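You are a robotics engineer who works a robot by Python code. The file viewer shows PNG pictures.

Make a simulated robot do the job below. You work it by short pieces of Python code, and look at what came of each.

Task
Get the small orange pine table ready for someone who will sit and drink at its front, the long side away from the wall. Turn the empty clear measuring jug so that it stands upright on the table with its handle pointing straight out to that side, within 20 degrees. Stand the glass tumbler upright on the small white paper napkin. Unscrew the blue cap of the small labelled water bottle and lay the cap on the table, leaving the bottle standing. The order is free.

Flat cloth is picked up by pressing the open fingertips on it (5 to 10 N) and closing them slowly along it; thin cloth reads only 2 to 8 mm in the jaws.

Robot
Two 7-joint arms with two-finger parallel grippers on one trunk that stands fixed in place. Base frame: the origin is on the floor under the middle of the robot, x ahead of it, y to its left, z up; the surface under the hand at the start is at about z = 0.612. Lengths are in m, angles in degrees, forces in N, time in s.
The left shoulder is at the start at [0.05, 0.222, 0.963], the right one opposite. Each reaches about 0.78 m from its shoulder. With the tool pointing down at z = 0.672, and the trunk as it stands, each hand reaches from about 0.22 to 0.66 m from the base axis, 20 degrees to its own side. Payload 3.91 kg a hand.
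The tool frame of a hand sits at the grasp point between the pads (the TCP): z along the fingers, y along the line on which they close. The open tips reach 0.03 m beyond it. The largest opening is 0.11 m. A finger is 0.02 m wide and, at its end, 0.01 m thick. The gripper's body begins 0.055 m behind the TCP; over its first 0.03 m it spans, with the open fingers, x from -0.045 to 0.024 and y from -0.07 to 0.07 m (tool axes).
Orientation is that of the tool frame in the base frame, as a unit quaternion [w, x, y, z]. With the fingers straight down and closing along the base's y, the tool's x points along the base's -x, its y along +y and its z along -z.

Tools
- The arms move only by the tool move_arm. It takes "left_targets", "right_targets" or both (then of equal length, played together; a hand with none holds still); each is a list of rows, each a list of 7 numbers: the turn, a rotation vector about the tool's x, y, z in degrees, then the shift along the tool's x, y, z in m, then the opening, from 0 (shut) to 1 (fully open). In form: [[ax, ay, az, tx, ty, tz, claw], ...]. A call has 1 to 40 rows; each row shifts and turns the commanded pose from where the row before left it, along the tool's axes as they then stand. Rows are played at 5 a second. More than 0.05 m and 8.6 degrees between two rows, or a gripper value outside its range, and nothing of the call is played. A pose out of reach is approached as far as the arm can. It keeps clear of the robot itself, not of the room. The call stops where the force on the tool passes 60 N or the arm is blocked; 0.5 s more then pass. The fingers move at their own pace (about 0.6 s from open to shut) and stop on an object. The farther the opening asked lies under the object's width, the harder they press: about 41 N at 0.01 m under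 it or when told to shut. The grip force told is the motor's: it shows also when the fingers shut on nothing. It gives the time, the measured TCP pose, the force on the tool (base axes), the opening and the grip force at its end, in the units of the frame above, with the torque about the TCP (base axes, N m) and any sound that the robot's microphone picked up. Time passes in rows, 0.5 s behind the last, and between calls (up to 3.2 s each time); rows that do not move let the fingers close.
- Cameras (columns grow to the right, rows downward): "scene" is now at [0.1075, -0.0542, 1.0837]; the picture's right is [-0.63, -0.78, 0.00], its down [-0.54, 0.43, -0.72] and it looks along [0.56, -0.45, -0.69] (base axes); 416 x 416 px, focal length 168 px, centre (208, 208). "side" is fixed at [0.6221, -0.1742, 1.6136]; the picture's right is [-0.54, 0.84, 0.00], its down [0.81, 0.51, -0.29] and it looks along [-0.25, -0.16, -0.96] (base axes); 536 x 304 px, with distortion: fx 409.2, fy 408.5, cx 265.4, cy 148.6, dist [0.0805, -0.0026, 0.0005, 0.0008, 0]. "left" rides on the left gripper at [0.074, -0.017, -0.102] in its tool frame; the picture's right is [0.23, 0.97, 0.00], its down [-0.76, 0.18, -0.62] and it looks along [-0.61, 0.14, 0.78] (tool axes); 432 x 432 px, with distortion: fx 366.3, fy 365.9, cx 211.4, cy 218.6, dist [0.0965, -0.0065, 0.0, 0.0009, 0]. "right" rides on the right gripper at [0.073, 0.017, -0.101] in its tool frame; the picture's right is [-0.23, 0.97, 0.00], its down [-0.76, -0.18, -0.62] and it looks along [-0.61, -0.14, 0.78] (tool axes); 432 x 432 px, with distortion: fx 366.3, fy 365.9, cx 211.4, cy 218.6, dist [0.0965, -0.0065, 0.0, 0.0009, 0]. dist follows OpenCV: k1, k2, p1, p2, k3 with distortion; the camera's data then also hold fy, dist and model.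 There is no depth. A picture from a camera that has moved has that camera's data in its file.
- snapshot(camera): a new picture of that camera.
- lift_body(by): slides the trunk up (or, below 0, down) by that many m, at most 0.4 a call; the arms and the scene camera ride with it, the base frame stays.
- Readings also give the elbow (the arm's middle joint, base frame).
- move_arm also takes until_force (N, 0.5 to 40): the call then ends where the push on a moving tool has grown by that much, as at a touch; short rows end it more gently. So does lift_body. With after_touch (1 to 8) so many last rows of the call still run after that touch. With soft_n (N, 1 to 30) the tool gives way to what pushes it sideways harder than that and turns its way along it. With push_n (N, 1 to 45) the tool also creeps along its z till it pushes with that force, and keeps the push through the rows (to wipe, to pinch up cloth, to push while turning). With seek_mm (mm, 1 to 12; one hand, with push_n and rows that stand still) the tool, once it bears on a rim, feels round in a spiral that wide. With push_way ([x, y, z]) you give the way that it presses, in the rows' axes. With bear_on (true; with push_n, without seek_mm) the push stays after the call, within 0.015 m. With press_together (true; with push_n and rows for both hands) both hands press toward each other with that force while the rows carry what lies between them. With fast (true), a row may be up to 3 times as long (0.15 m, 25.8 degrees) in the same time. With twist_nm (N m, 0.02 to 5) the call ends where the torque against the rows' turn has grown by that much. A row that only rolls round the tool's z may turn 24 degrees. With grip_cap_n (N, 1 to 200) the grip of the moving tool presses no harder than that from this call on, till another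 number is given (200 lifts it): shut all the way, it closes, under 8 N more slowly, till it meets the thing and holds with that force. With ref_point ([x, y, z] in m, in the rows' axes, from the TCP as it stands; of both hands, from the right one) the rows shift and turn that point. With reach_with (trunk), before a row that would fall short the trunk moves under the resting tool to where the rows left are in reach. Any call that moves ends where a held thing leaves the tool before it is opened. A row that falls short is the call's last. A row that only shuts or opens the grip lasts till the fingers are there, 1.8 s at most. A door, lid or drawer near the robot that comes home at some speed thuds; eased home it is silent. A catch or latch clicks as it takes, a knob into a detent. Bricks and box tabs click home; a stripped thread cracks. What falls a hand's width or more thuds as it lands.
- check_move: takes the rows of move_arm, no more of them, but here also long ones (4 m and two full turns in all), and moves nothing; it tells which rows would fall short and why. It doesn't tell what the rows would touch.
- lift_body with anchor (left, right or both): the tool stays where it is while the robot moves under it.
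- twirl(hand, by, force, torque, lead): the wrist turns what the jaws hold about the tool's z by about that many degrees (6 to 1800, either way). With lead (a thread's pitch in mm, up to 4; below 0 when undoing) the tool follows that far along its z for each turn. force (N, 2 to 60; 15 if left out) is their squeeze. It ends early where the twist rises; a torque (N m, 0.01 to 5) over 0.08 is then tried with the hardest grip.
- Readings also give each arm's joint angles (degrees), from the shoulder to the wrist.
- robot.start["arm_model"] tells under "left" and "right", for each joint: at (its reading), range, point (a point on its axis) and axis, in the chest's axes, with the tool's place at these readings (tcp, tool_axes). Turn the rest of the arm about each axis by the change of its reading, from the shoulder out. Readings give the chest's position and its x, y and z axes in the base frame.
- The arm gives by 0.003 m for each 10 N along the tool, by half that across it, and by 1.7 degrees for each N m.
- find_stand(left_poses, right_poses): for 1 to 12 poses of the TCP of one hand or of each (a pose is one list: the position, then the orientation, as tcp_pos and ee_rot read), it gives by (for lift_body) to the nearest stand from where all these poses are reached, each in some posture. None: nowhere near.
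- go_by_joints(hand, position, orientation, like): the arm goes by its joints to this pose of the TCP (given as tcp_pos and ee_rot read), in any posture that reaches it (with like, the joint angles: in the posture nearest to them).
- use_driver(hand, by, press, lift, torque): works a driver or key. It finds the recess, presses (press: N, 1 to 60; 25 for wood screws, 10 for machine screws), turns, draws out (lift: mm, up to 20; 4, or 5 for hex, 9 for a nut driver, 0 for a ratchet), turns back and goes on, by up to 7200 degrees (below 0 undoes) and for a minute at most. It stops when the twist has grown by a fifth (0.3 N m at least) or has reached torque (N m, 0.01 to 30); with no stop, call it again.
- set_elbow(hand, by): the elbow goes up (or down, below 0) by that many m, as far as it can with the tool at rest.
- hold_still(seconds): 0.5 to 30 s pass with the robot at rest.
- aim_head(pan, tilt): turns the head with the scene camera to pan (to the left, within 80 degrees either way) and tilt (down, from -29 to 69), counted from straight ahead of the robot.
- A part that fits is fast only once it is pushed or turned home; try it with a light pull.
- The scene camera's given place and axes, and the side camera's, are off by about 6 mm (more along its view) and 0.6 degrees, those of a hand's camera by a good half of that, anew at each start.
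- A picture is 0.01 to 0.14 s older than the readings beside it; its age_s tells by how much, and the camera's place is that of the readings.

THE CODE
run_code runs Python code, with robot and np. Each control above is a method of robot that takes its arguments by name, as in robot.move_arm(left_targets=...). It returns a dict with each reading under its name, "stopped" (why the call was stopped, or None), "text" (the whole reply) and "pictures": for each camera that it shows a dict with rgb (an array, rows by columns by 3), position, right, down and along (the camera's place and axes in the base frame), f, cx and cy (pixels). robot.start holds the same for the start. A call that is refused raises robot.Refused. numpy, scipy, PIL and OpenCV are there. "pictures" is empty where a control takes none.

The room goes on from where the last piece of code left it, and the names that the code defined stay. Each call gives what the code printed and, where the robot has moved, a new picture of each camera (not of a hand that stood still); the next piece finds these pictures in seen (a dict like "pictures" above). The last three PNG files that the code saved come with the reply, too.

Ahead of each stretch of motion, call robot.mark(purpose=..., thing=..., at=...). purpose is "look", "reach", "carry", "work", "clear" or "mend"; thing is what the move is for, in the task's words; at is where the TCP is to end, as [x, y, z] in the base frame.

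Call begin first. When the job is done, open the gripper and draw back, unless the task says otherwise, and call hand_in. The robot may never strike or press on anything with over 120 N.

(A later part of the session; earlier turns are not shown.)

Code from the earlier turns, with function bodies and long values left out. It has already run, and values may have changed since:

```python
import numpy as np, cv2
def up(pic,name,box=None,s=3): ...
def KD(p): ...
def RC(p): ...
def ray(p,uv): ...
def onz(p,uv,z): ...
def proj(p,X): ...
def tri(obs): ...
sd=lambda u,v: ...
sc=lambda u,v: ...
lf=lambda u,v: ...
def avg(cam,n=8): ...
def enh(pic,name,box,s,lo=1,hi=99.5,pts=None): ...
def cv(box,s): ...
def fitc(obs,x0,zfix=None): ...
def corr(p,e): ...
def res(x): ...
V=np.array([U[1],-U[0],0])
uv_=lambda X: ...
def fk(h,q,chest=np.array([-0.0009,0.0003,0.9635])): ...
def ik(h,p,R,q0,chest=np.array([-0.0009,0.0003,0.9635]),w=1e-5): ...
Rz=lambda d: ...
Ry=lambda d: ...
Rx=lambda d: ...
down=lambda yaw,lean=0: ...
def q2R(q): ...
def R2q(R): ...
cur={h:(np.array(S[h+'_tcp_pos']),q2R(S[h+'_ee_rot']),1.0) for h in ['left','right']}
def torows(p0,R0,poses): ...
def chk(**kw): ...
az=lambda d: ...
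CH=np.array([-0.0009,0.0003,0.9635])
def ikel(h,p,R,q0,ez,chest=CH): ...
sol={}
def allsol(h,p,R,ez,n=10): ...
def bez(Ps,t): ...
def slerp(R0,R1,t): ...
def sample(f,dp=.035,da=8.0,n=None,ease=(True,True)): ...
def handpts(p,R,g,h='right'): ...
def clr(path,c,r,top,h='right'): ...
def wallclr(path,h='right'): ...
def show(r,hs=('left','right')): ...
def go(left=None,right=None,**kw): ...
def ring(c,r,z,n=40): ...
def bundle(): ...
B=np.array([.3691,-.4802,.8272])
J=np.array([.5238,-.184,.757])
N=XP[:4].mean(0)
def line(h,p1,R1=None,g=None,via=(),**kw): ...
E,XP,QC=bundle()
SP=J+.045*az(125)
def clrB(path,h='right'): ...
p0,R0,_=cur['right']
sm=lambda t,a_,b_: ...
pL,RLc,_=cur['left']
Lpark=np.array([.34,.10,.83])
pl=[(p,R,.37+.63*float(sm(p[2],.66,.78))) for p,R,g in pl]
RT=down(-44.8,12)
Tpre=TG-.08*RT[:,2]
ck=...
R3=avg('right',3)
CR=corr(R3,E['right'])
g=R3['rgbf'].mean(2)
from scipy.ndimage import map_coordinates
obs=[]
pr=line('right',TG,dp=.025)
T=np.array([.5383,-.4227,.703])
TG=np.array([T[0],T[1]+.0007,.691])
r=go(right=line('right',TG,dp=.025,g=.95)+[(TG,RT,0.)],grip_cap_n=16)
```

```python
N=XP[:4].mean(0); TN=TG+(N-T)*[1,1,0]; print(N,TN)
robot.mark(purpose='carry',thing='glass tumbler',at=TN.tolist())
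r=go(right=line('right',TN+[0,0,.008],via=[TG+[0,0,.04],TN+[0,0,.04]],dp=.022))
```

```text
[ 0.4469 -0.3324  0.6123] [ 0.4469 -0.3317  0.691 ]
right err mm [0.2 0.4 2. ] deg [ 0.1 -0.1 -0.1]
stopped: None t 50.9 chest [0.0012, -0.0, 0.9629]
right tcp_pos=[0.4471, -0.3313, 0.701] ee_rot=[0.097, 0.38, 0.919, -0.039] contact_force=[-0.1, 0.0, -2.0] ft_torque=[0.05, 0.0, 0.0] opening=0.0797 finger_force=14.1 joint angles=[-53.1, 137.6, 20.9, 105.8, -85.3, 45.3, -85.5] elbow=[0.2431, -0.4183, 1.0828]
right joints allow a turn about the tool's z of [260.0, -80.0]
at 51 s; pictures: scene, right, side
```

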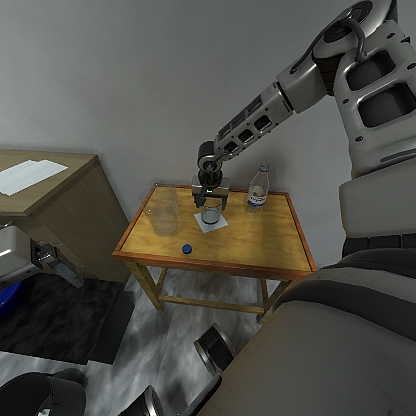

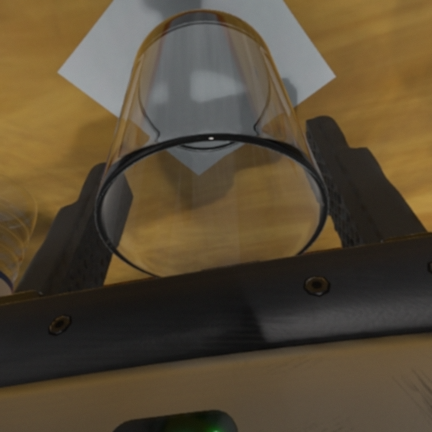

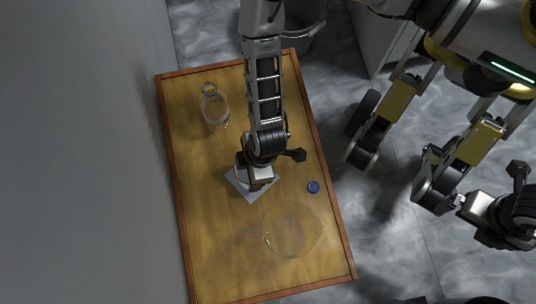

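```python
robot.mark(purpose='carry',thing='glass tumbler',at=TN.tolist())
r=go(right=[(TN+[-.0005,-.0005,z],RT,0.) for z in (.004,.001,-.0005,-.002,-.0035,-.005)],until_force=3.5)
HA=-54.8
HP=J+.084*az(HA); Hpre=np.array([HP[0],HP[1],.812]); RH=down(HA)
if r['stopped']:
    p_,R_,_=cur['right']
    pr=sample(lambda t:(bez([p_,p_-.13*R_[:,2],[.50,-.30,.835],Hpre],t),slerp(R_,RH,sm(t,.15,1)),1-.5*float(sm(t,.4,.9))),dp=.035)
    ck=chk(right=[(p_,R_,1.)]+pr+[(J+.084*az(d)+[0,0,-.015],down(d),1) for d in (-55,-100,-140,-180,-225)])
    print(clr(pr,N,.04,.704),clr(pr,J,.06,.757),ck)
    robot.mark(purpose='clear',thing='glass tumbler',at=p_.tolist())
    r=go(right=[(p_,R_,1.)])
    if 'every' in ck and clr(pr,N,.04,.704)>.012 and clr(pr,J,.06,.757)>.02:
        robot.mark(purpose='reach',thing='clear measuring jug',at=Hpre.tolist())
        r=go(right=pr)
```

```text
right err mm [ 0.8 -0.8  6.9] deg [ 0.1 -0.1 -0.1]
stopped: stopped in row 4 (right hand): the force on the tool changed by as much as was asked; the commanded pose now lies on the row's line, as far along as the tool got t 52.1 chest [0.0012, -0.0, 0.9629]
right tcp_pos=[0.4472, -0.333, 0.6929] ee_rot=[0.097, 0.38, 0.919, -0.039] contact_force=[0.9, 1.0, -2.8] ft_torque=[-0.02, -0.01, -0.02] opening=0.0797 finger_force=14.3 joint angles=[-54.1, 137.7, 20.7, 105.4, -86.0, 44.4, -85.0] elbow=[0.2421, -0.4176, 1.0813]
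right joints allow a turn about the tool's z of [260.0, -80.0]
stopped in row 4 (right hand) the force on the tool changed by as much as was asked; the commanded pose now lies on the row's line, as far along as the tool got
0.013502540328797427 0.020484367978874433 right hand would fall short: row 9, 10, 11, 12, 15 (row 9: joint 1, 2 at its end (1 is at the shoulder); short by 0.01 m and 0.0 degrees; another posture of the arm reaches the last pose; with reach_with the robot looks for a place from which the rows are in reach)
right err mm [0.3 0.  0.2] deg [0. 0. 0.]
stopped: None t 52.6 chest [0.0011, 0.0001, 0.9629]
right tcp_pos=[0.4475, -0.333, 0.6931] ee_rot=[0.097, 0.38, 0.919, -0.039] contact_force=[0.6, -0.1, -0.3] ft_torque=[-0.01, 0.0, 0.01] opening=0.1094 finger_force=0.0 joint angles=[-54.2, 137.7, 20.8, 105.3, -86.0, 44.4, -85.1] elbow=[0.2421, -0.4176, 1.0813]
left_mean force [-0.07, -0.29, -0.03]
right_mean force [0.05, 0.16, -0.7]
right joints allow a turn about the tool's z of [260.0, -80.0]
at 53 s; pictures: scene, right, side
```

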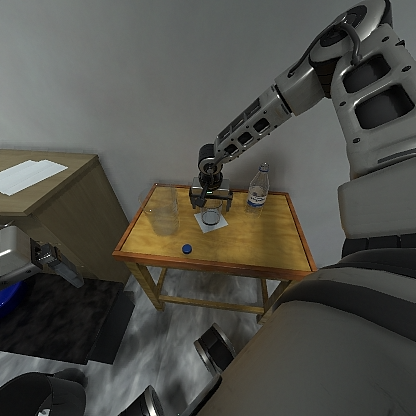

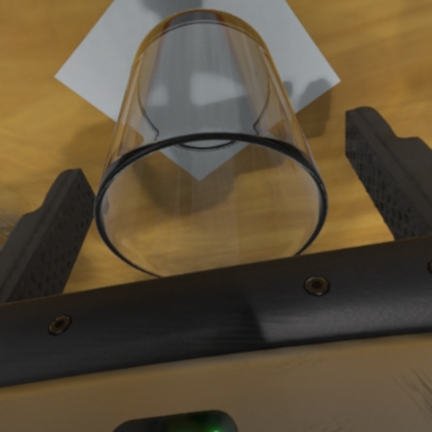

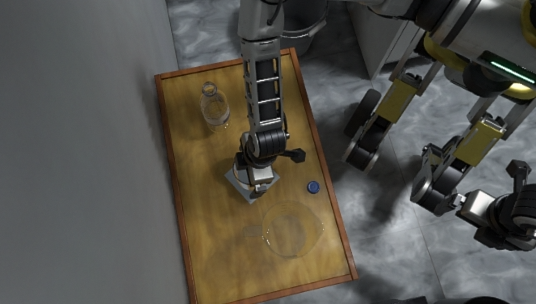

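```python
qn=np.array(r['right_joint angles']); p_,R_,_=cur['right']
def simj(qa,qb,verbose=False):
    path=[];arm=[]
    for t in np.linspace(0,1,15):
        p,R,pp=fk('right',qa+(qb-qa)*t);path.append((p,R,1.)); arm+=[pp[3]+(pp[5]-pp[3])*u for u in np.linspace(0,1,8)]
        if verbose: print(p.round(3),R[:,2].round(2),pp[3].round(3))
    arm=np.array(arm)
    return dict(bottle=round(clrB(path),3),tum=round(clr(path,N,.04,.704),3),jug=round(clr(path,J,.1,.757),3),wall=round(wallclr(path),3),fore=np.linalg.norm(arm-B,axis=1).min().round(3),L=round(sum(np.linalg.norm(b_[0]-a_[0]) for a_,b_ in zip(path,path[1:])),3))
for za in [.80,.86,.92]:
  for zb in [.83,.88]:
    pa=p_-(za-p_[2])*R_[:,2]
    qa,e,_=ikel('right',pa,R_,qn,1.09)
    qb,e2,_=ikel('right',np.array([HP[0],HP[1],zb]),RH,sol['jug-55'],1.02)
    print(za,zb,qa.round(),qb.round(),e,e2,simj(qa,qb,za==.86 and zb==.83))
```

```text
0.8 0.83 [-43. 127.  34. 112. -83.  67. -89.] [ 104.   32. -105.   60.  -76.   89.  -99.] 0.0 0.0 {'bottle': 0.0, 'tum': 0.0, 'jug': 0.0, 'wall': 0.04, 'fore': np.float64(0.041), 'L': np.float64(0.648)}
0.8 0.88 [-43. 127.  34. 112. -83.  67. -89.] [102.  31. -92.  57. -84. 100. -99.] 0.0 0.0 {'bottle': 0.0, 'tum': 0.0, 'jug': 0.004, 'wall': 0.026, 'fore': np.float64(0.063), 'L': np.float64(0.662)}
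[ 0.422 -0.309  0.856] [ 0.15 -0.15 -0.98] [ 0.174 -0.462  1.09 ]
[ 0.419 -0.373  0.866] [ 0.15 -0.13 -0.98] [ 0.136 -0.482  1.082]
[ 0.407 -0.425  0.864] [ 0.15 -0.09 -0.98] [ 0.104 -0.498  1.063]
[ 0.394 -0.462  0.849] [ 0.15 -0.01 -0.99] [ 0.081 -0.51   1.036]
[ 0.385 -0.482  0.824] [ 0.15  0.09 -0.98] [ 0.068 -0.517  1.004]
[ 0.385 -0.485  0.793] [ 0.15  0.19 -0.97] [ 0.068 -0.52   0.969]
[ 0.393 -0.471  0.763] [ 0.13  0.3  -0.95] [ 0.08  -0.518  0.937]
[ 0.41  -0.444  0.737] [ 0.1   0.39 -0.92] [ 0.102 -0.511  0.911]
[ 0.432 -0.409  0.721] [ 0.06  0.45 -0.89] [ 0.132 -0.5    0.894]
[ 0.457 -0.369  0.714] [ 0.01  0.48 -0.88] [ 0.168 -0.485  0.887]
[ 0.482 -0.33   0.717] [-0.05  0.46 -0.89] [ 0.206 -0.466  0.893]
[ 0.506 -0.296  0.73 ] [-0.08  0.4  -0.91] [ 0.241 -0.444  0.91 ]
[ 0.529 -0.271  0.752] [-0.09  0.3  -0.95] [ 0.272 -0.419  0.939]
[ 0.551 -0.257  0.785] [-0.06  0.16 -0.98] [ 0.294 -0.392  0.976]
[ 0.572 -0.253  0.83 ] [-0.  0. -1.] [ 0.306 -0.363  1.02 ]
0.86 0.83 [-40. 124.  43. 112. -79.  79. -90.] [ 104.   32. -105.   60.  -76.   89.  -99.] 0.0 0.0 {'bottle': 0.0, 'tum': 0.0, 'jug': 0.0, 'wall': 0.042, 'fore': np.float64(0.057), 'L': np.float64(0.615)}
0.86 0.88 [-40. 124.  43. 112. -79.  79. -90.] [102.  31. -92.  57. -84. 100. -99.] 0.0 0.0 {'bottle': 0.0, 'tum': 0.007, 'jug': 0.001, 'wall': 0.03, 'fore': np.float64(0.078), 'L': np.float64(0.629)}
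0.92 0.83 [-40. 123.  55. 111. -76.  90. -90.] [ 104.   32. -105.   60.  -76.   89.  -99.] 0.0 0.0 {'bottle': 0.0, 'tum': 0.0, 'jug': 0.0, 'wall': 0.038, 'fore': np.float64(0.07), 'L': np.float64(0.621)}
0.92 0.88 [-40. 123.  55. 111. -76.  90. -90.] [102.  31. -92.  57. -84. 100. -99.] 0.0 0.0 {'bottle': 0.0, 'tum': 0.024, 'jug': 0.005, 'wall': 0.026, 'fore': np.float64(0.092), 'L': np.float64(0.637)}
at 53 s; pictures: none, as the robot has not moved
```

```python
for dz in [0,-.05,-.1,-.15]:
    out=[]
    for d in (-55,-100,-180,-225):
        q,e,el=ikel('right',J+.084*az(d)+[0,0,-.015],down(d),[-60,140,25,80,-70,70,-90-d-55],1.06+dz,chest=CH+[0,0,dz]); out.append((e,q.round().astype(int).tolist()))
    print(dz,out)
print(len(pr))
print(chk(right=[(p_+[0,0,.1],R_,1),(J+.085*az(-55)+[0,0,.06],down(-55),1)]+[(J+.085*az(d)+[0,0,-.01],down(d),1) for d in (-55,-100,-140,-180,-225)]))
```

```text
0 [(0.0314, [-66, 147, 42, 75, -60, 59, -98]), (0.0, [-64, 144, 40, 84, -62, 62, -49]), (0.0, [-64, 144, 49, 104, -74, 63, 56]), (0.0289, [-66, 147, 54, 102, -74, 60, 104])]
-0.05 [(0.0192, [-66, 147, 50, 71, -62, 70, -99]), (0.0, [-63, 140, 51, 84, -66, 73, -47]), (0.0, [-64, 140, 59, 104, -73, 73, 55]), (0.0162, [-66, 147, 62, 99, -72, 70, 103])]
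-0.1 [(0.0129, [-66, 147, 59, 66, -65, 80, -99]), (0.0, [-63, 138, 61, 82, -69, 83, -46]), (0.0, [-64, 138, 69, 102, -72, 83, 55]), (0.0094, [-66, 147, 71, 96, -71, 81, 103])]
-0.15 [(0.0125, [-66, 147, 68, 62, -69, 90, -99]), (0.0, [-64, 137, 71, 79, -71, 93, -46]), (0.0, [-64, 137, 78, 99, -71, 93, 55]), (0.0085, [-66, 147, 79, 92, -70, 90, 103])]
9
right hand would fall short: row 2, 3, 4, 7 (row 2: joint 1, 2 at its end (1 is at the shoulder); short by 0.021 m and 2.0 degrees; another posture of the arm reaches the last pose; with reach_with the robot looks for a place from which the rows are in reach)
at 53 s; pictures: scene, side
```

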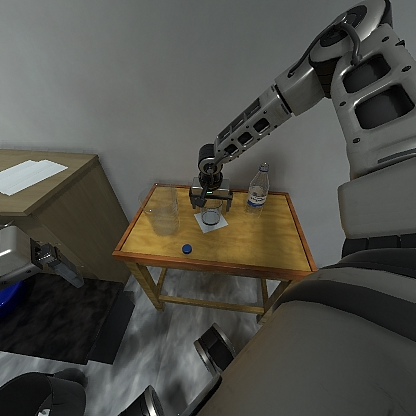

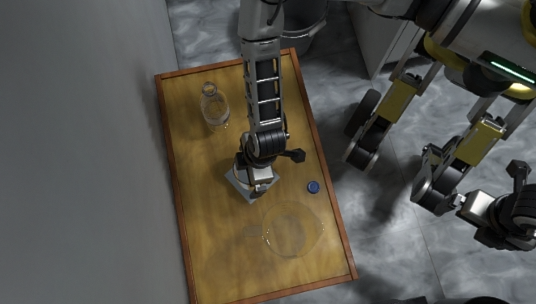

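```python
import itertools
ends={}
for pb in [(HP[0],HP[1],.83),(.50,-.23,.87),(.42,-.22,.88)]:
    for ez in [.95,1.02]:
        ends[(pb,ez)]=ikel('right',np.array(pb),RH,sol['jug-55'],ez)[0]
outs=[]
for pa in itertools.product([.28,.33,.38],[-.30,-.24],[.84,.90]):
    for eza in [1.03,1.07]:
        qa,e,_=ikel('right',np.array(pa),R_,qn,eza)
        if e>1e-3: continue
        for k,qb in ends.items():
            o=simj(qa,qb); tot=o['L']+np.linalg.norm(np.array(pa)-p_)+np.linalg.norm(np.array(k[0])-Hpre)
            outs.append((round(float(tot),3),pa,eza,qa.round().astype(int).tolist(),np.round(k[0],2).tolist(),k[1],{a_:float(b_) for a_,b_ in o.items()}))
good=[o for o in outs if min(o[-1]['bottle'],o[-1]['tum'],o[-1]['jug']+.02)>.05]
for o in sorted(good,key=lambda o:o[0])[:25]: print(o)
```

```text
(0.605, (0.28, -0.3, 0.84), 1.03, [-18, 102, 32, 144, -84, 91, -76], [0.42, -0.22, 0.88], 1.02, {'bottle': 0.116, 'tum': 0.111, 'jug': 0.056, 'wall': 0.219, 'fore': 0.19, 'L': 0.21})
(0.605, (0.28, -0.3, 0.84), 1.07, [-6, 110, 17, 144, -81, 82, -77], [0.42, -0.22, 0.88], 1.02, {'bottle': 0.113, 'tum': 0.112, 'jug': 0.058, 'wall': 0.216, 'fore': 0.196, 'L': 0.21})
(0.608, (0.33, -0.3, 0.84), 1.07, [-26, 113, 34, 134, -83, 82, -79], [0.42, -0.22, 0.88], 1.02, {'bottle': 0.083, 'tum': 0.096, 'jug': 0.049, 'wall': 0.183, 'fore': 0.185, 'L': 0.247})
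(0.613, (0.28, -0.3, 0.84), 1.07, [-6, 110, 17, 144, -81, 82, -77], [0.5, -0.23, 0.87], 1.02, {'bottle': 0.077, 'tum': 0.077, 'jug': 0.033, 'wall': 0.158, 'fore': 0.161, 'L': 0.293})
(0.615, (0.28, -0.3, 0.84), 1.07, [-6, 110, 17, 144, -81, 82, -77], [0.42, -0.22, 0.88], 0.95, {'bottle': 0.105, 'tum': 0.109, 'jug': 0.061, 'wall': 0.202, 'fore': 0.167, 'L': 0.22})
(0.617, (0.28, -0.3, 0.84), 1.03, [-18, 102, 32, 144, -84, 91, -76], [0.42, -0.22, 0.88], 0.95, {'bottle': 0.105, 'tum': 0.105, 'jug': 0.057, 'wall': 0.204, 'fore': 0.165, 'L': 0.222})
(0.619, (0.33, -0.3, 0.84), 1.03, [-43, 107, 54, 134, -86, 90, -78], [0.42, -0.22, 0.88], 1.02, {'bottle': 0.082, 'tum': 0.092, 'jug': 0.045, 'wall': 0.184, 'fore': 0.179, 'L': 0.258})
(0.622, (0.33, -0.3, 0.84), 1.07, [-26, 113, 34, 134, -83, 82, -79], [0.42, -0.22, 0.88], 0.95, {'bottle': 0.077, 'tum': 0.096, 'jug': 0.052, 'wall': 0.174, 'fore': 0.166, 'L': 0.261})
(0.63, (0.28, -0.3, 0.84), 1.07, [-6, 110, 17, 144, -81, 82, -77], [0.5, -0.23, 0.87], 0.95, {'bottle': 0.058, 'tum': 0.08, 'jug': 0.043, 'wall': 0.143, 'fore': 0.146, 'L': 0.31})
(0.632, (0.28, -0.3, 0.84), 1.03, [-18, 102, 32, 144, -84, 91, -76], [0.5, -0.23, 0.87], 0.95, {'bottle': 0.059, 'tum': 0.076, 'jug': 0.036, 'wall': 0.146, 'fore': 0.141, 'L': 0.312})
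(0.641, (0.33, -0.3, 0.84), 1.03, [-43, 107, 54, 134, -86, 90, -78], [0.42, -0.22, 0.88], 0.95, {'bottle': 0.073, 'tum': 0.09, 'jug': 0.049, 'wall': 0.172, 'fore': 0.163, 'L': 0.28})
(0.651, (0.28, -0.3, 0.9), 1.07, [-4, 109, 30, 139, -70, 93, -80], [0.42, -0.22, 0.88], 1.02, {'bottle': 0.123, 'tum': 0.143, 'jug': 0.082, 'wall': 0.209, 'fore': 0.2, 'L': 0.213})
(0.658, (0.38, -0.3, 0.84), 1.07, [-40, 117, 44, 123, -84, 81, -83], [0.42, -0.22, 0.88], 1.02, {'bottle': 0.055, 'tum': 0.088, 'jug': 0.044, 'wall': 0.148, 'fore': 0.176, 'L': 0.323})
(0.66, (0.28, -0.3, 0.9), 1.07, [-4, 109, 30, 139, -70, 93, -80], [0.5, -0.23, 0.87], 1.02, {'bottle': 0.083, 'tum': 0.1, 'jug': 0.06, 'wall': 0.15, 'fore': 0.167, 'L': 0.296})
(0.664, (0.28, -0.3, 0.9), 1.03, [-27, 102, 56, 139, -73, 102, -77], [0.42, -0.22, 0.88], 1.02, {'bottle': 0.123, 'tum': 0.141, 'jug': 0.079, 'wall': 0.207, 'fore': 0.191, 'L': 0.226})
(0.668, (0.28, -0.3, 0.9), 1.07, [-4, 109, 30, 139, -70, 93, -80], [0.42, -0.22, 0.88], 0.95, {'bottle': 0.115, 'tum': 0.135, 'jug': 0.079, 'wall': 0.198, 'fore': 0.168, 'L': 0.23})
(0.669, (0.33, -0.3, 0.9), 1.07, [-26, 112, 47, 130, -75, 93, -82], [0.42, -0.22, 0.88], 1.02, {'bottle': 0.095, 'tum': 0.124, 'jug': 0.07, 'wall': 0.178, 'fore': 0.19, 'L': 0.259})
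(0.671, (0.38, -0.3, 0.84), 1.03, [-56, 113, 64, 123, -88, 90, -82], [0.42, -0.22, 0.88], 1.02, {'bottle': 0.054, 'tum': 0.085, 'jug': 0.042, 'wall': 0.148, 'fore': 0.172, 'L': 0.336})
(0.673, (0.38, -0.3, 0.84), 1.07, [-40, 117, 44, 123, -84, 81, -83], [0.42, -0.22, 0.88], 0.95, {'bottle': 0.053, 'tum': 0.087, 'jug': 0.048, 'wall': 0.143, 'fore': 0.165, 'L': 0.338})
(0.68, (0.28, -0.3, 0.9), 1.03, [-27, 102, 56, 139, -73, 102, -77], [0.5, -0.23, 0.87], 1.02, {'bottle': 0.081, 'tum': 0.098, 'jug': 0.054, 'wall': 0.147, 'fore': 0.155, 'L': 0.316})
(0.684, (0.28, -0.3, 0.9), 1.07, [-4, 109, 30, 139, -70, 93, -80], [0.5, -0.23, 0.87], 0.95, {'bottle': 0.069, 'tum': 0.1, 'jug': 0.063, 'wall': 0.139, 'fore': 0.149, 'L': 0.32})
(0.684, (0.33, -0.3, 0.9), 1.07, [-26, 112, 47, 130, -75, 93, -82], [0.5, -0.23, 0.87], 1.02, {'bottle': 0.052, 'tum': 0.081, 'jug': 0.042, 'wall': 0.127, 'fore': 0.151, 'L': 0.348})
(0.687, (0.28, -0.3, 0.9), 1.03, [-27, 102, 56, 139, -73, 102, -77], [0.42, -0.22, 0.88], 0.95, {'bottle': 0.11, 'tum': 0.128, 'jug': 0.075, 'wall': 0.195, 'fore': 0.164, 'L': 0.249})
(0.693, (0.33, -0.3, 0.9), 1.07, [-26, 112, 47, 130, -75, 93, -82], [0.42, -0.22, 0.88], 0.95, {'bottle': 0.089, 'tum': 0.118, 'jug': 0.068, 'wall': 0.169, 'fore': 0.166, 'L': 0.283})
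(0.694, (0.33, -0.3, 0.9), 1.03, [-49, 107, 73, 130, -78, 102, -80], [0.42, -0.22, 0.88], 1.02, {'bottle': 0.091, 'tum': 0.119, 'jug': 0.067, 'wall': 0.175, 'fore': 0.183, 'L': 0.284})
at 53 s; pictures: none, as the robot has not moved
```

```python
pa=np.array([.32,-.29,.87]); Ra=down(-50,8)
pr=sample(lambda t:(bez([p_,p_-.11*R_[:,2],pa],t),slerp(R_,Ra,sm(t,.3,1)),1-.5*float(sm(t,.4,1))),dp=.04)
print(clr(pr,N,.04,.704),clrB(pr),chk(right=pr))
if 'every' in chk(right=pr):
    robot.mark(purpose='clear',thing='glass tumbler',at=pa.tolist())
    r=go(right=pr)
    pb=np.array([.43,-.225,.875]); qb=ikel('right',pb,RH,sol['jug-55'],1.0)[0]
    o=simj(np.array(r['right_joint angles']),qb,True);print(qb.round(),o)
    if not r['stopped'] and o['bottle']>.06 and o['jug']>.04:
        robot.mark(purpose='reach',thing='clear measuring jug',at=pb.tolist())
        r=robot.go_by_joints(hand='right',position=pb.tolist(),orientation=[float(x) for x in R2q(RH)],like=qb.tolist()); show(r,['right'])
        cur['right']=(pb,RH,.5) if not r['stopped'] else (np.array(r['right_tcp_pos']),q2R(r['right_ee_rot']),.5)
        pr=line('right',Hpre,via=[[.54,-.245,.86]])
        print(chk(right=pr+[(J+.084*az(d)+[0,0,-.015],down(d),1) for d in np.linspace(-55,-225,21)]))
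```

```text
0.013640508965805206 0.05845818770429975 every row is in reach
right err mm [-0.2 -0.6  0. ] deg [0.2 0.2 0.1]
stopped: None t 54.8 chest [0.0003, 0.0003, 0.9626]
right tcp_pos=[0.3198, -0.2906, 0.87] ee_rot=[0.061, 0.421, 0.905, -0.029] contact_force=[0.7, 0.9, -0.1] ft_torque=[0.02, 0.0, 0.01] opening=0.0777 finger_force=0.1 joint angles=[-11.9, 123.3, 22.6, 131.9, -67.9, 75.9, -80.2] elbow=[0.1045, -0.4666, 1.1265]
right joints allow a turn about the tool's z of [260.0, -90.0]
[ 0.319 -0.29   0.871] [ 0.09 -0.11 -0.99] [ 0.102 -0.466  1.126]
[ 0.322 -0.316  0.877] [ 0.11 -0.06 -0.99] [ 0.078 -0.482  1.107]
[ 0.323 -0.337  0.877] [ 0.12 -0.01 -0.99] [ 0.061 -0.495  1.083]
[ 0.325 -0.351  0.874] [ 0.13  0.05 -0.99] [ 0.05  -0.505  1.057]
[ 0.328 -0.358  0.867] [ 0.14  0.12 -0.98] [ 0.046 -0.513  1.029]
[ 0.334 -0.359  0.859] [ 0.14  0.18 -0.97] [ 0.051 -0.518  1.002]
[ 0.342 -0.353  0.85 ] [ 0.13  0.24 -0.96] [ 0.062 -0.52   0.978]
[ 0.352 -0.341  0.843] [ 0.11  0.29 -0.95] [ 0.079 -0.519  0.957]
[ 0.364 -0.326  0.838] [ 0.08  0.32 -0.94] [ 0.101 -0.515  0.943]
[ 0.376 -0.307  0.837] [ 0.05  0.33 -0.94] [ 0.127 -0.508  0.934]
[ 0.388 -0.287  0.838] [ 0.02  0.31 -0.95] [ 0.155 -0.499  0.933]
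[ 0.4   -0.268  0.843] [-0.01  0.27 -0.96] [ 0.182 -0.488  0.94 ]
[ 0.411 -0.25   0.85 ] [-0.02  0.21 -0.98] [ 0.208 -0.474  0.954]
[ 0.421 -0.235  0.861] [-0.02  0.11 -0.99] [ 0.231 -0.458  0.974]
[ 0.43  -0.225  0.875] [-0.  0. -1.] [ 0.249 -0.44   1.   ]
[100.  51. -83. 103. -81. 102. -71.] {'bottle': 0.085, 'tum': 0.111, 'jug': 0.06, 'wall': 0.169, 'fore': np.float64(0.187), 'L': np.float64(0.264)}
stopped: None t 58.9 chest [0.0005, 0.0006, 0.9619]
right tcp_pos=[0.4301, -0.225, 0.8745] ee_rot=[-0.001, 0.46, 0.888, -0.002] contact_force=[-0.4, 0.3, 0.1] ft_torque=[-0.02, -0.01, -0.01] opening=0.0547 finger_force=0.1 joint angles=[98.9, 50.8, -82.1, 103.5, -80.8, 103.2, -71.1] elbow=[0.251, -0.4392, 0.9966]
every row is in reach
at 59 s; pictures: scene, right, side
```

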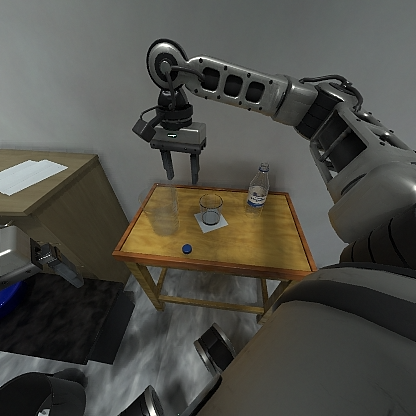

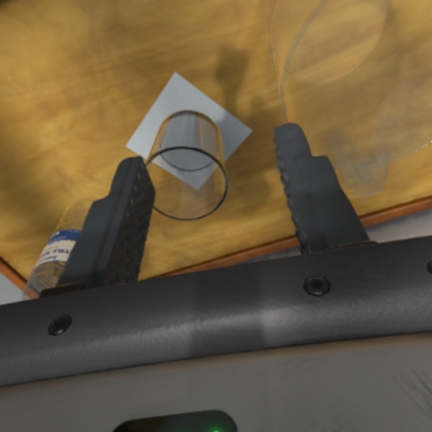

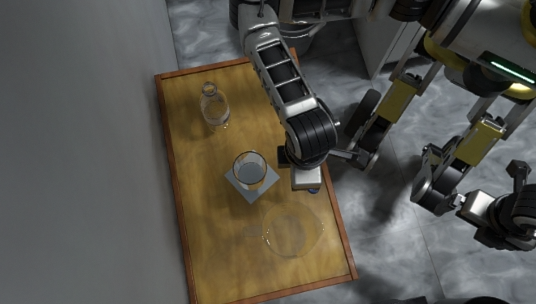

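```python
R4=avg('right',6)
robot.mark(purpose='reach',thing='clear measuring jug',at=Hpre.tolist())
r=go(right=pr)
R5=avg('right',6)
def hbox(J,HA,z):
    return np.array([J*[1,1,0]+rr*az(HA)+w*az(HA+90)+[0,0,z] for rr in np.linspace(.06,.098,5) for w in(-.011,.011)])
pp=np.vstack([ring(J,.059,.756),hbox(J,HA,.745)])
enh(corr(R4,E['right']),'a.png',(260,0,432,220),5,lo=20,pts=pp)
enh(corr(R5,E['right']),'b.png',(110,0,320,200),5,lo=20,pts=pp)
```

```text
right err mm [1.2 0.5 0.1] deg [0.1 0.4 0.1]
stopped: None t 60.6 chest [0.0005, 0.0005, 0.9622]
right tcp_pos=[0.5734, -0.2521, 0.8121] ee_rot=[-0.003, 0.459, 0.888, -0.001] contact_force=[-0.5, 0.1, -0.5] ft_torque=[0.0, -0.02, 0.0] opening=0.0547 finger_force=0.1 joint angles=[93.0, 33.0, -87.6, 60.6, -89.7, 94.9, -97.7] elbow=[0.312, -0.368, 0.9753]
right joints allow a turn about the tool's z of [270.0, -70.0]
at 61 s; pictures: scene, right, side, a.png, b.png
```

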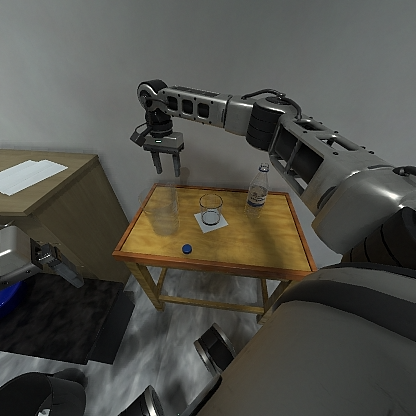

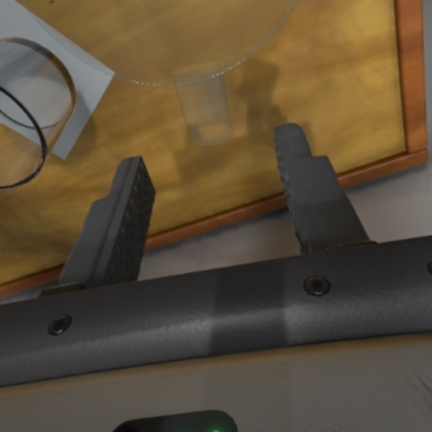

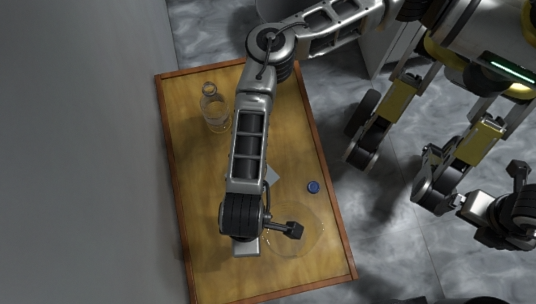

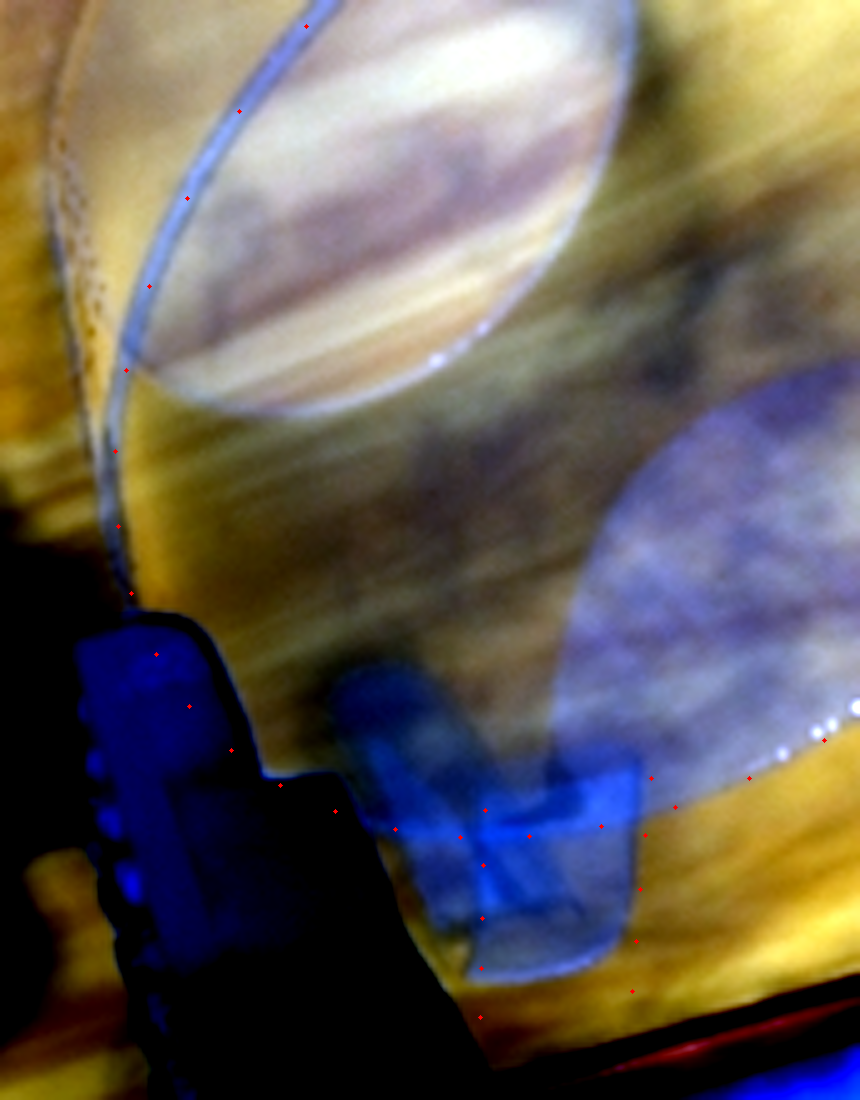

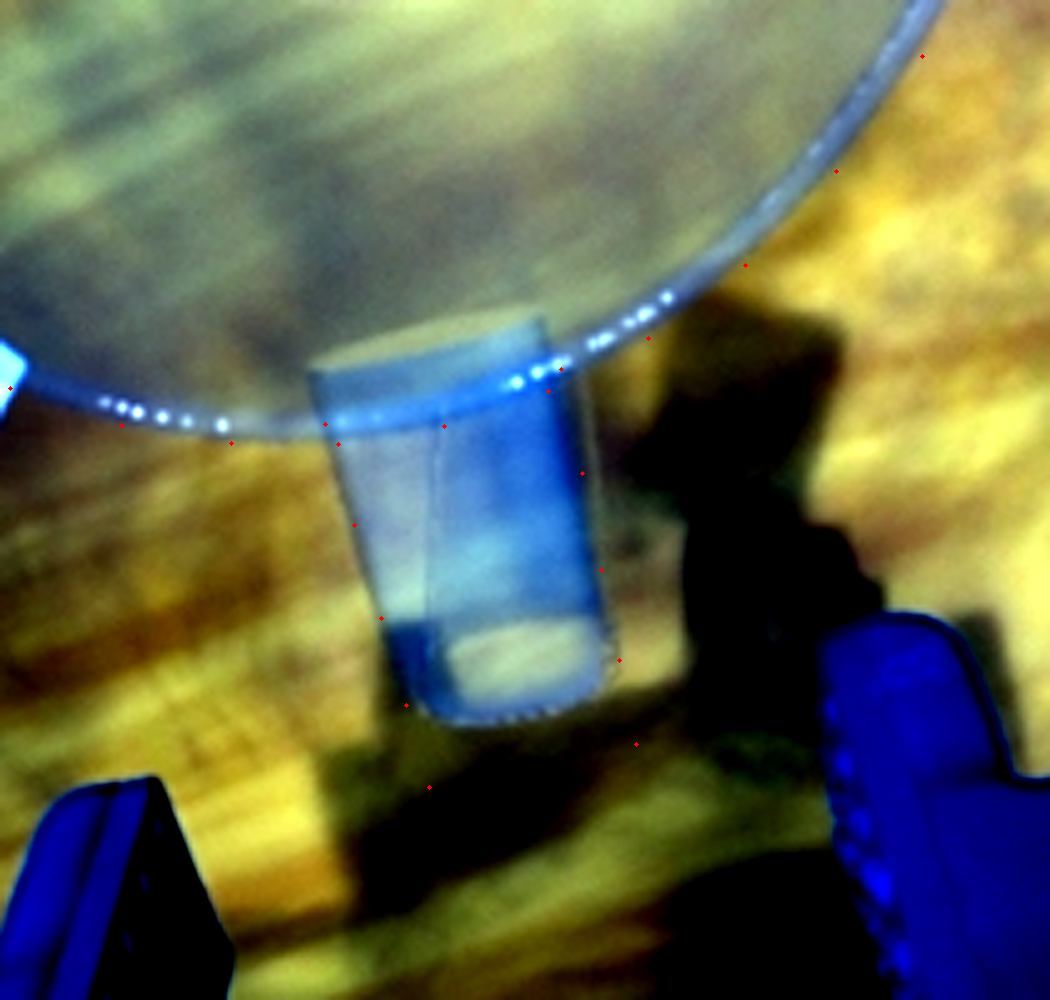

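```python
a5=cv((260,0),5);b5=cv((110,0),5);C4=corr(R4,E['right']);C5=corr(R5,E['right'])
rim=[(C4,a5(*q)) for q in [(320,5),(228,112),(175,200),(128,350),(108,500),(720,785),(850,710)]]+[(C5,b5(*q)) for q in [(100,402),(222,425),(440,405),(667,297),(815,152),(920,15)]]
print(fitc(rim,[*J,.059]))
for u,v in [((643,762),(545,322)),((545,975),(520,718)),((478,812),(310,375))]:
    X,e=tri([(C4,a5(*u)),(C5,b5(*v))]);print(X,e,(X-J)@az(HA),(X-J)@az(HA+90))
for u in [(385,690),(440,790),(500,900),(545,975)]:
    o,d=ray(C4,a5(*u));n=az(HA+90);X=o+d*((J-o)@n)/(d@n);print(u,(X-J)@az(HA),X[2])
for v in [(330,440),(385,620),(560,390),(608,620)]:
    X=onz(C5,b5(*v),.744);print(v,(X-J)@az(HA),(X-J)@az(HA+90))
```

```text
(array([ 0.5222, -0.1835,  0.7568,  0.0584]), array([-0.5,  0.2,  0.4, -0.4,  0.5,  0.7, -0.4, -0.4, -0.2, -0.1,  0.1, -0.2,  0.3]))
[ 0.5645 -0.2243  0.7454] [array([ 0.7, -0.9]), array([-0.7,  1.6])] 0.0563349423327769 0.010026598591376687
[ 0.5778 -0.2613  0.7418] [array([ 0.2, -0.3]), array([-0.1,  0.5])] 0.09426885778042814 -0.0004668136809205963
[ 0.5467 -0.2369  0.7479] [array([ 1.6, -2.5]), array([-1.6,  4.4])] 0.056384775049488335 -0.011806796718141612
(385, 690) 0.09454950381687502 0.6444184497463359
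(440, 790) 0.09527214350472692 0.6826940884750345
(500, 900) 0.09634373526941731 0.7177213727491589
(545, 975) 0.09582783804491452 0.740183553450383
(330, 440) 0.06176819015332075 -0.011107907581077518
(385, 620) 0.07967770370952608 -0.010795931542414157
(560, 390) 0.06211585603217254 0.010513838972175355
(608, 620) 0.08456616171662416 0.010683516532186957
at 61 s; pictures: none, as the robot has not moved
```

```python
HG=J*[1,1,0]+.087*az(HA)-.0003*az(HA+90)+[0,0,.739]
Jc=np.array([.5228,-.1835,.757])
HGc=HG-[.0005,.0003,0]
robot.mark(purpose='reach',thing='handle of the clear measuring jug',at=HG.tolist())
r=go(right=line('right',HGc,dp=.025,g=.4)+[(HGc,RH,0.)],grip_cap_n=30)
```

```text
right err mm [-0.1 -1.9 -0.3] deg [-0.   0.4  0.1]
stopped: None t 62.9 chest [0.0005, 0.0005, 0.9622]
right tcp_pos=[0.5731, -0.2575, 0.7387] ee_rot=[-0.003, 0.459, 0.888, -0.002] contact_force=[0.1, 0.6, -0.9] ft_torque=[0.03, -0.01, -0.01] opening=0.0218 finger_force=24.7 joint angles=[86.0, 33.2, -89.2, 60.2, -92.2, 87.3, -98.3] elbow=[0.3099, -0.3701, 0.9444]
right joints allow a turn about the tool's z of [270.0, -70.0]
at 63 s; pictures: scene, right, side
```

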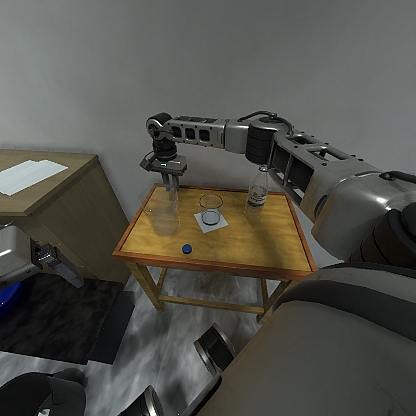

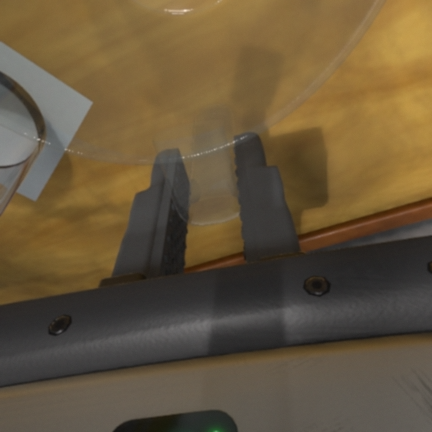

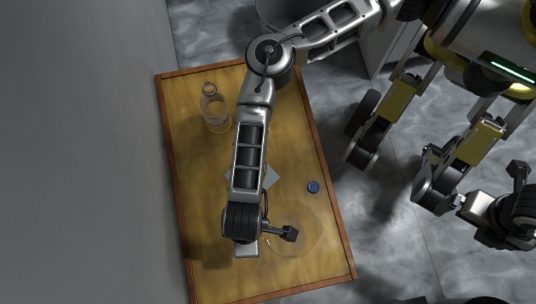

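```python
TURN=-170.
pg,Rg,_=cur['right']; c0=np.array([Jc[0],Jc[1],pg[2]])
def arc(t):
    Rt=Rz(TURN*t); return (c0+Rt@(pg-c0)+[0,0,.007+.006*sm(t,0,.1)-.007*sm(t,.85,1)],Rt@Rg,0.)
pr=[(pg+[0,0,.007],Rg,0.)]+sample(arc,da=8.3)
ck=chk(right=pr);print(len(pr),ck,clr(pr,N,.04,.704),clrB(pr),wallclr(pr))
if 'every' in ck:
    robot.mark(purpose='work',thing='clear measuring jug',at=pr[-1][0].tolist())
    r=go(right=pr)
```

```text
24 every row is in reach 0.03388727816052646 0.15649147682104475 0.09670980529415452
right err mm [-0.   1.6 -0.3] deg [0.2 0.2 0.1]
stopped: None t 68.2 chest [0.0006, 0.0005, 0.9615]
right tcp_pos=[0.4606, -0.1197, 0.7447] ee_rot=[-0.001, 0.925, -0.38, -0.002] contact_force=[0.1, -0.3, -1.3] ft_torque=[0.06, 0.08, -0.02] opening=0.0218 finger_force=25.6 joint angles=[84.9, 32.9, -88.2, 95.3, -94.2, 89.4, 107.0] elbow=[0.3123, -0.3682, 0.9397]
right joints allow a turn about the tool's z of [60.0, -280.0]
at 68 s; pictures: scene, right, side
```

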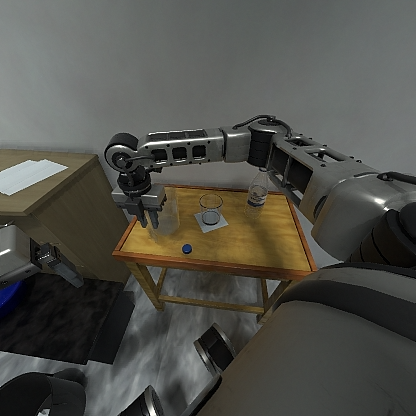

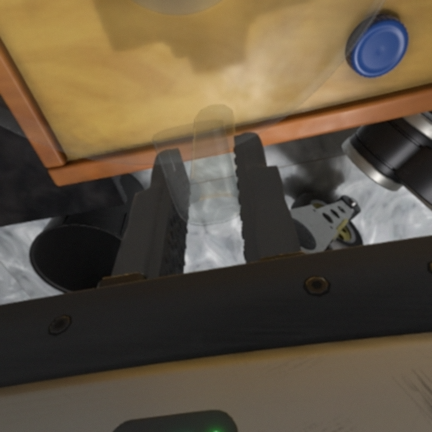

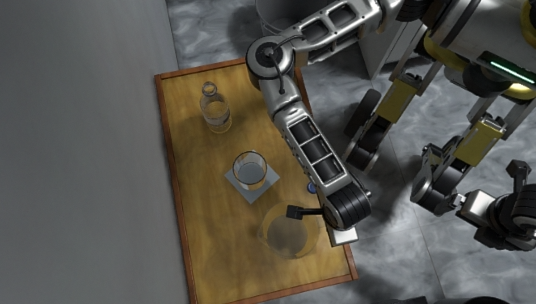

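```python
pe,Re,_=cur['right']; pd=np.array([pe[0],pe[1],.7387])
robot.mark(purpose='carry',thing='clear measuring jug',at=pd.tolist())
r=go(right=[(pd+[0,0,z],Re,0.) for z in (.003,.001,-.0005,-.002,-.0035)],until_force=3)
if r['right_tcp_pos'][2]<.7402:
    p_,R_,_=cur['right']; Rpark=np.array([.38,-.15,.87])
    pr=[(p_,R_,.45)]+line((p_,R_,.45),Rpark,via=[p_+[0,0,.1]+.01*az(135)],dp=.035)
    print(chk(right=pr))
    robot.mark(purpose='clear',thing='clear measuring jug',at=Rpark.tolist())
    r=go(right=pr)
```

```text
right err mm [-1.1  1.4  4.8] deg [-0.1 -0.3  0.3]
stopped: stopped in row 5 (right hand): the force on the tool changed by as much as was asked; the commanded pose now lies on the row's line, as far along as the tool got t 69.6 chest [0.0005, 0.0005, 0.9615]
right tcp_pos=[0.4595, -0.1199, 0.74] ee_rot=[0.0, 0.926, -0.379, 0.003] contact_force=[-0.2, 0.2, 0.2] ft_torque=[0.06, -0.02, -0.03] opening=0.0218 finger_force=25.2 joint angles=[84.3, 32.7, -88.6, 95.5, -95.2, 88.8, 107.4] elbow=[0.3082, -0.3676, 0.9333]
right joints allow a turn about the tool's z of [60.0, -280.0]
stopped in row 5 (right hand) the force on the tool changed by as much as was asked; the commanded pose now lies on the row's line, as far along as the tool got
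every row is in reach
right err mm [ 0.4 -0.4  0.1] deg [ 0.1 -0.   0. ]
stopped: None t 71.8 chest [0.0005, 0.0005, 0.9615]
right tcp_pos=[0.3804, -0.1504, 0.8701] ee_rot=[-0.001, 0.926, -0.379, 0.003] contact_force=[-0.8, 0.4, 0.0] ft_torque=[-0.01, 0.01, -0.03] opening=0.05 finger_force=0.0 joint angles=[96.4, 43.3, -78.1, 114.4, -79.2, 102.8, 117.4] elbow=[0.2752, -0.412, 0.9927]
right joints allow a turn about the tool's z of [50.0, -290.0]
at 72 s; pictures: scene, right, side
```

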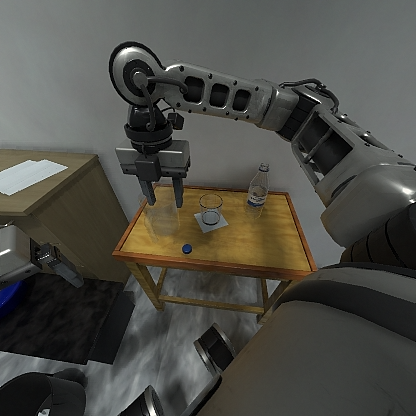

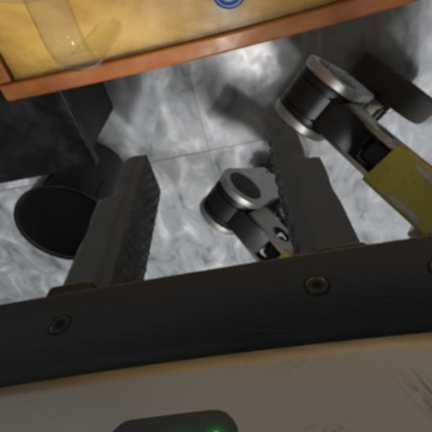

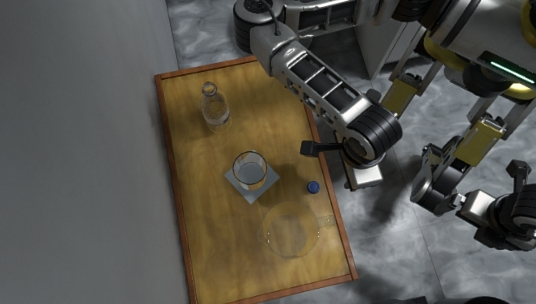

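```python
D9=corr(avg('side',6),E['side']);S9=corr(avg('scene',4),E['scene'])
enh(D9,'a.png',(245,175,355,275),9,pts=np.vstack([ring(Jc,.059,.757,24),hbox(Jc,135.2,.745)]))
enh(S9,'b.png',(130,150,290,270),7,pts=np.vstack([ring(N,.035,.613,12),ring(B,.032,.613,12)]))
enh(D9,'c.png',(185,70,345,270),5)
```

```text
at 72 s; pictures: a.png, b.png, c.png
```

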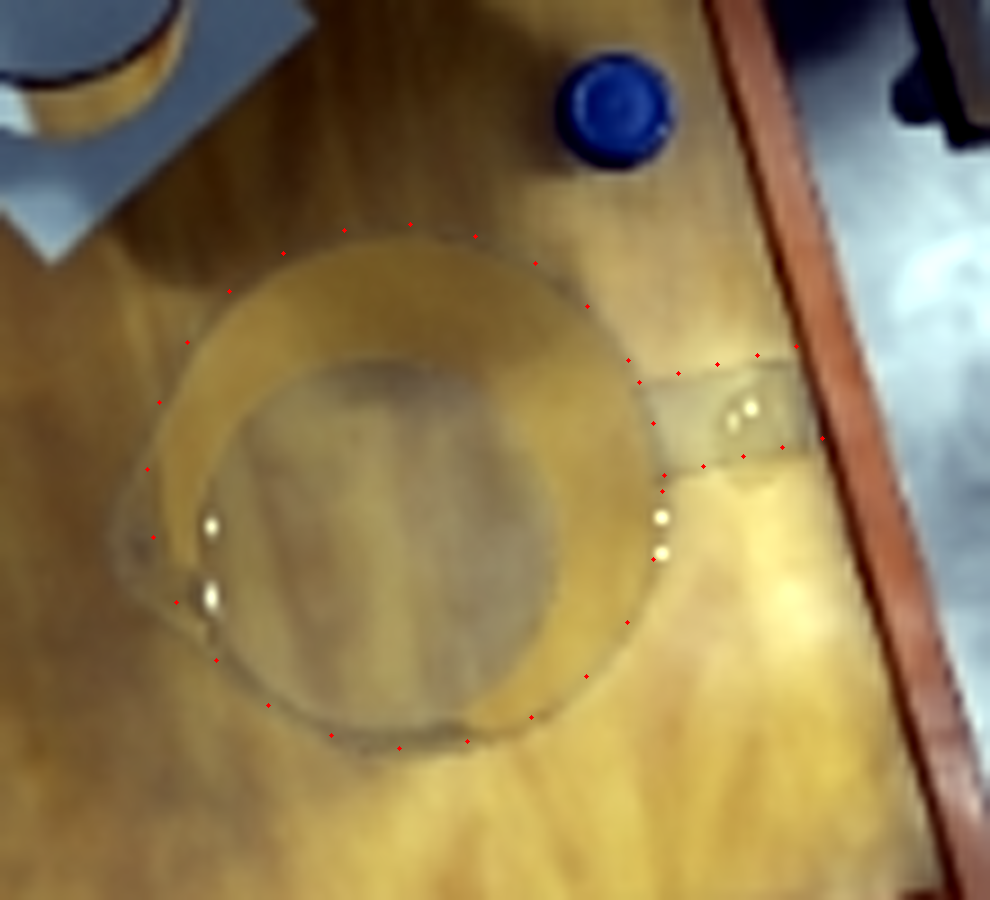

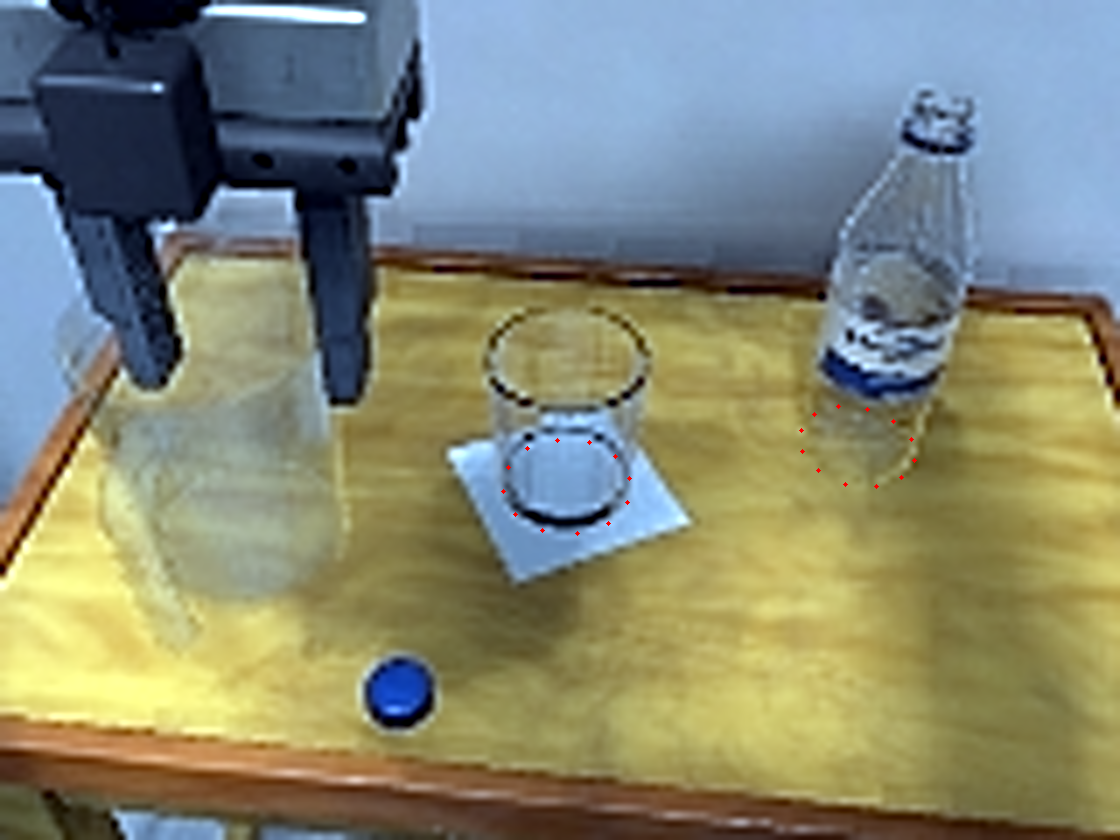

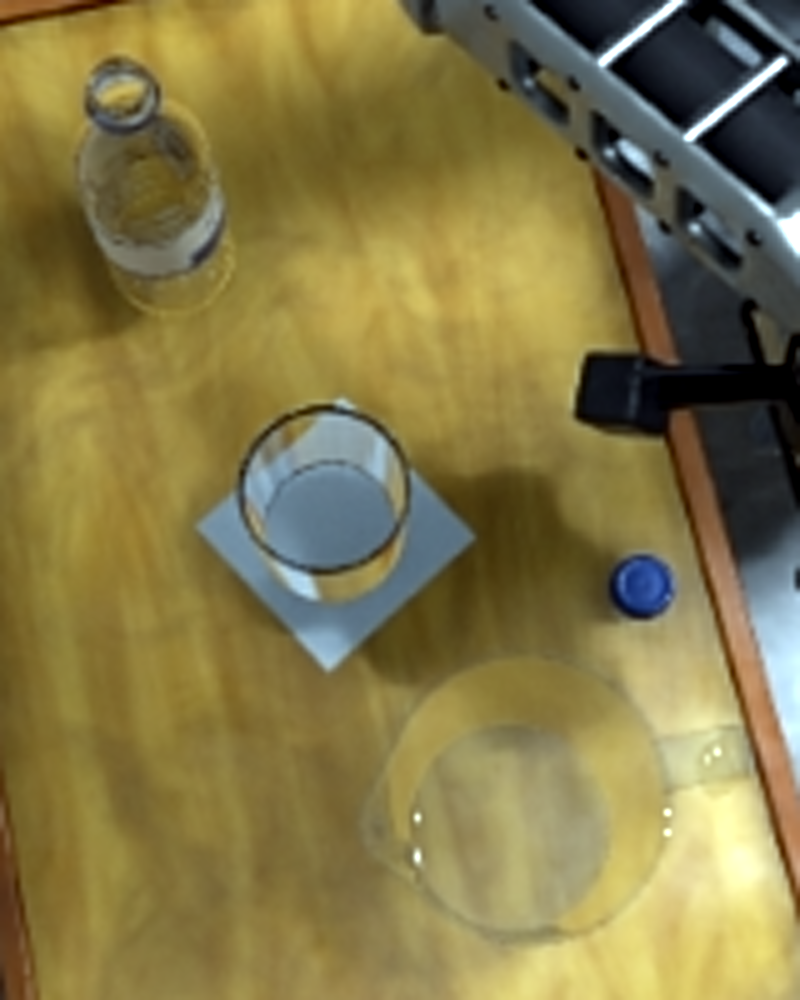

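Request:
hand_in()

```text
Handed in.
```

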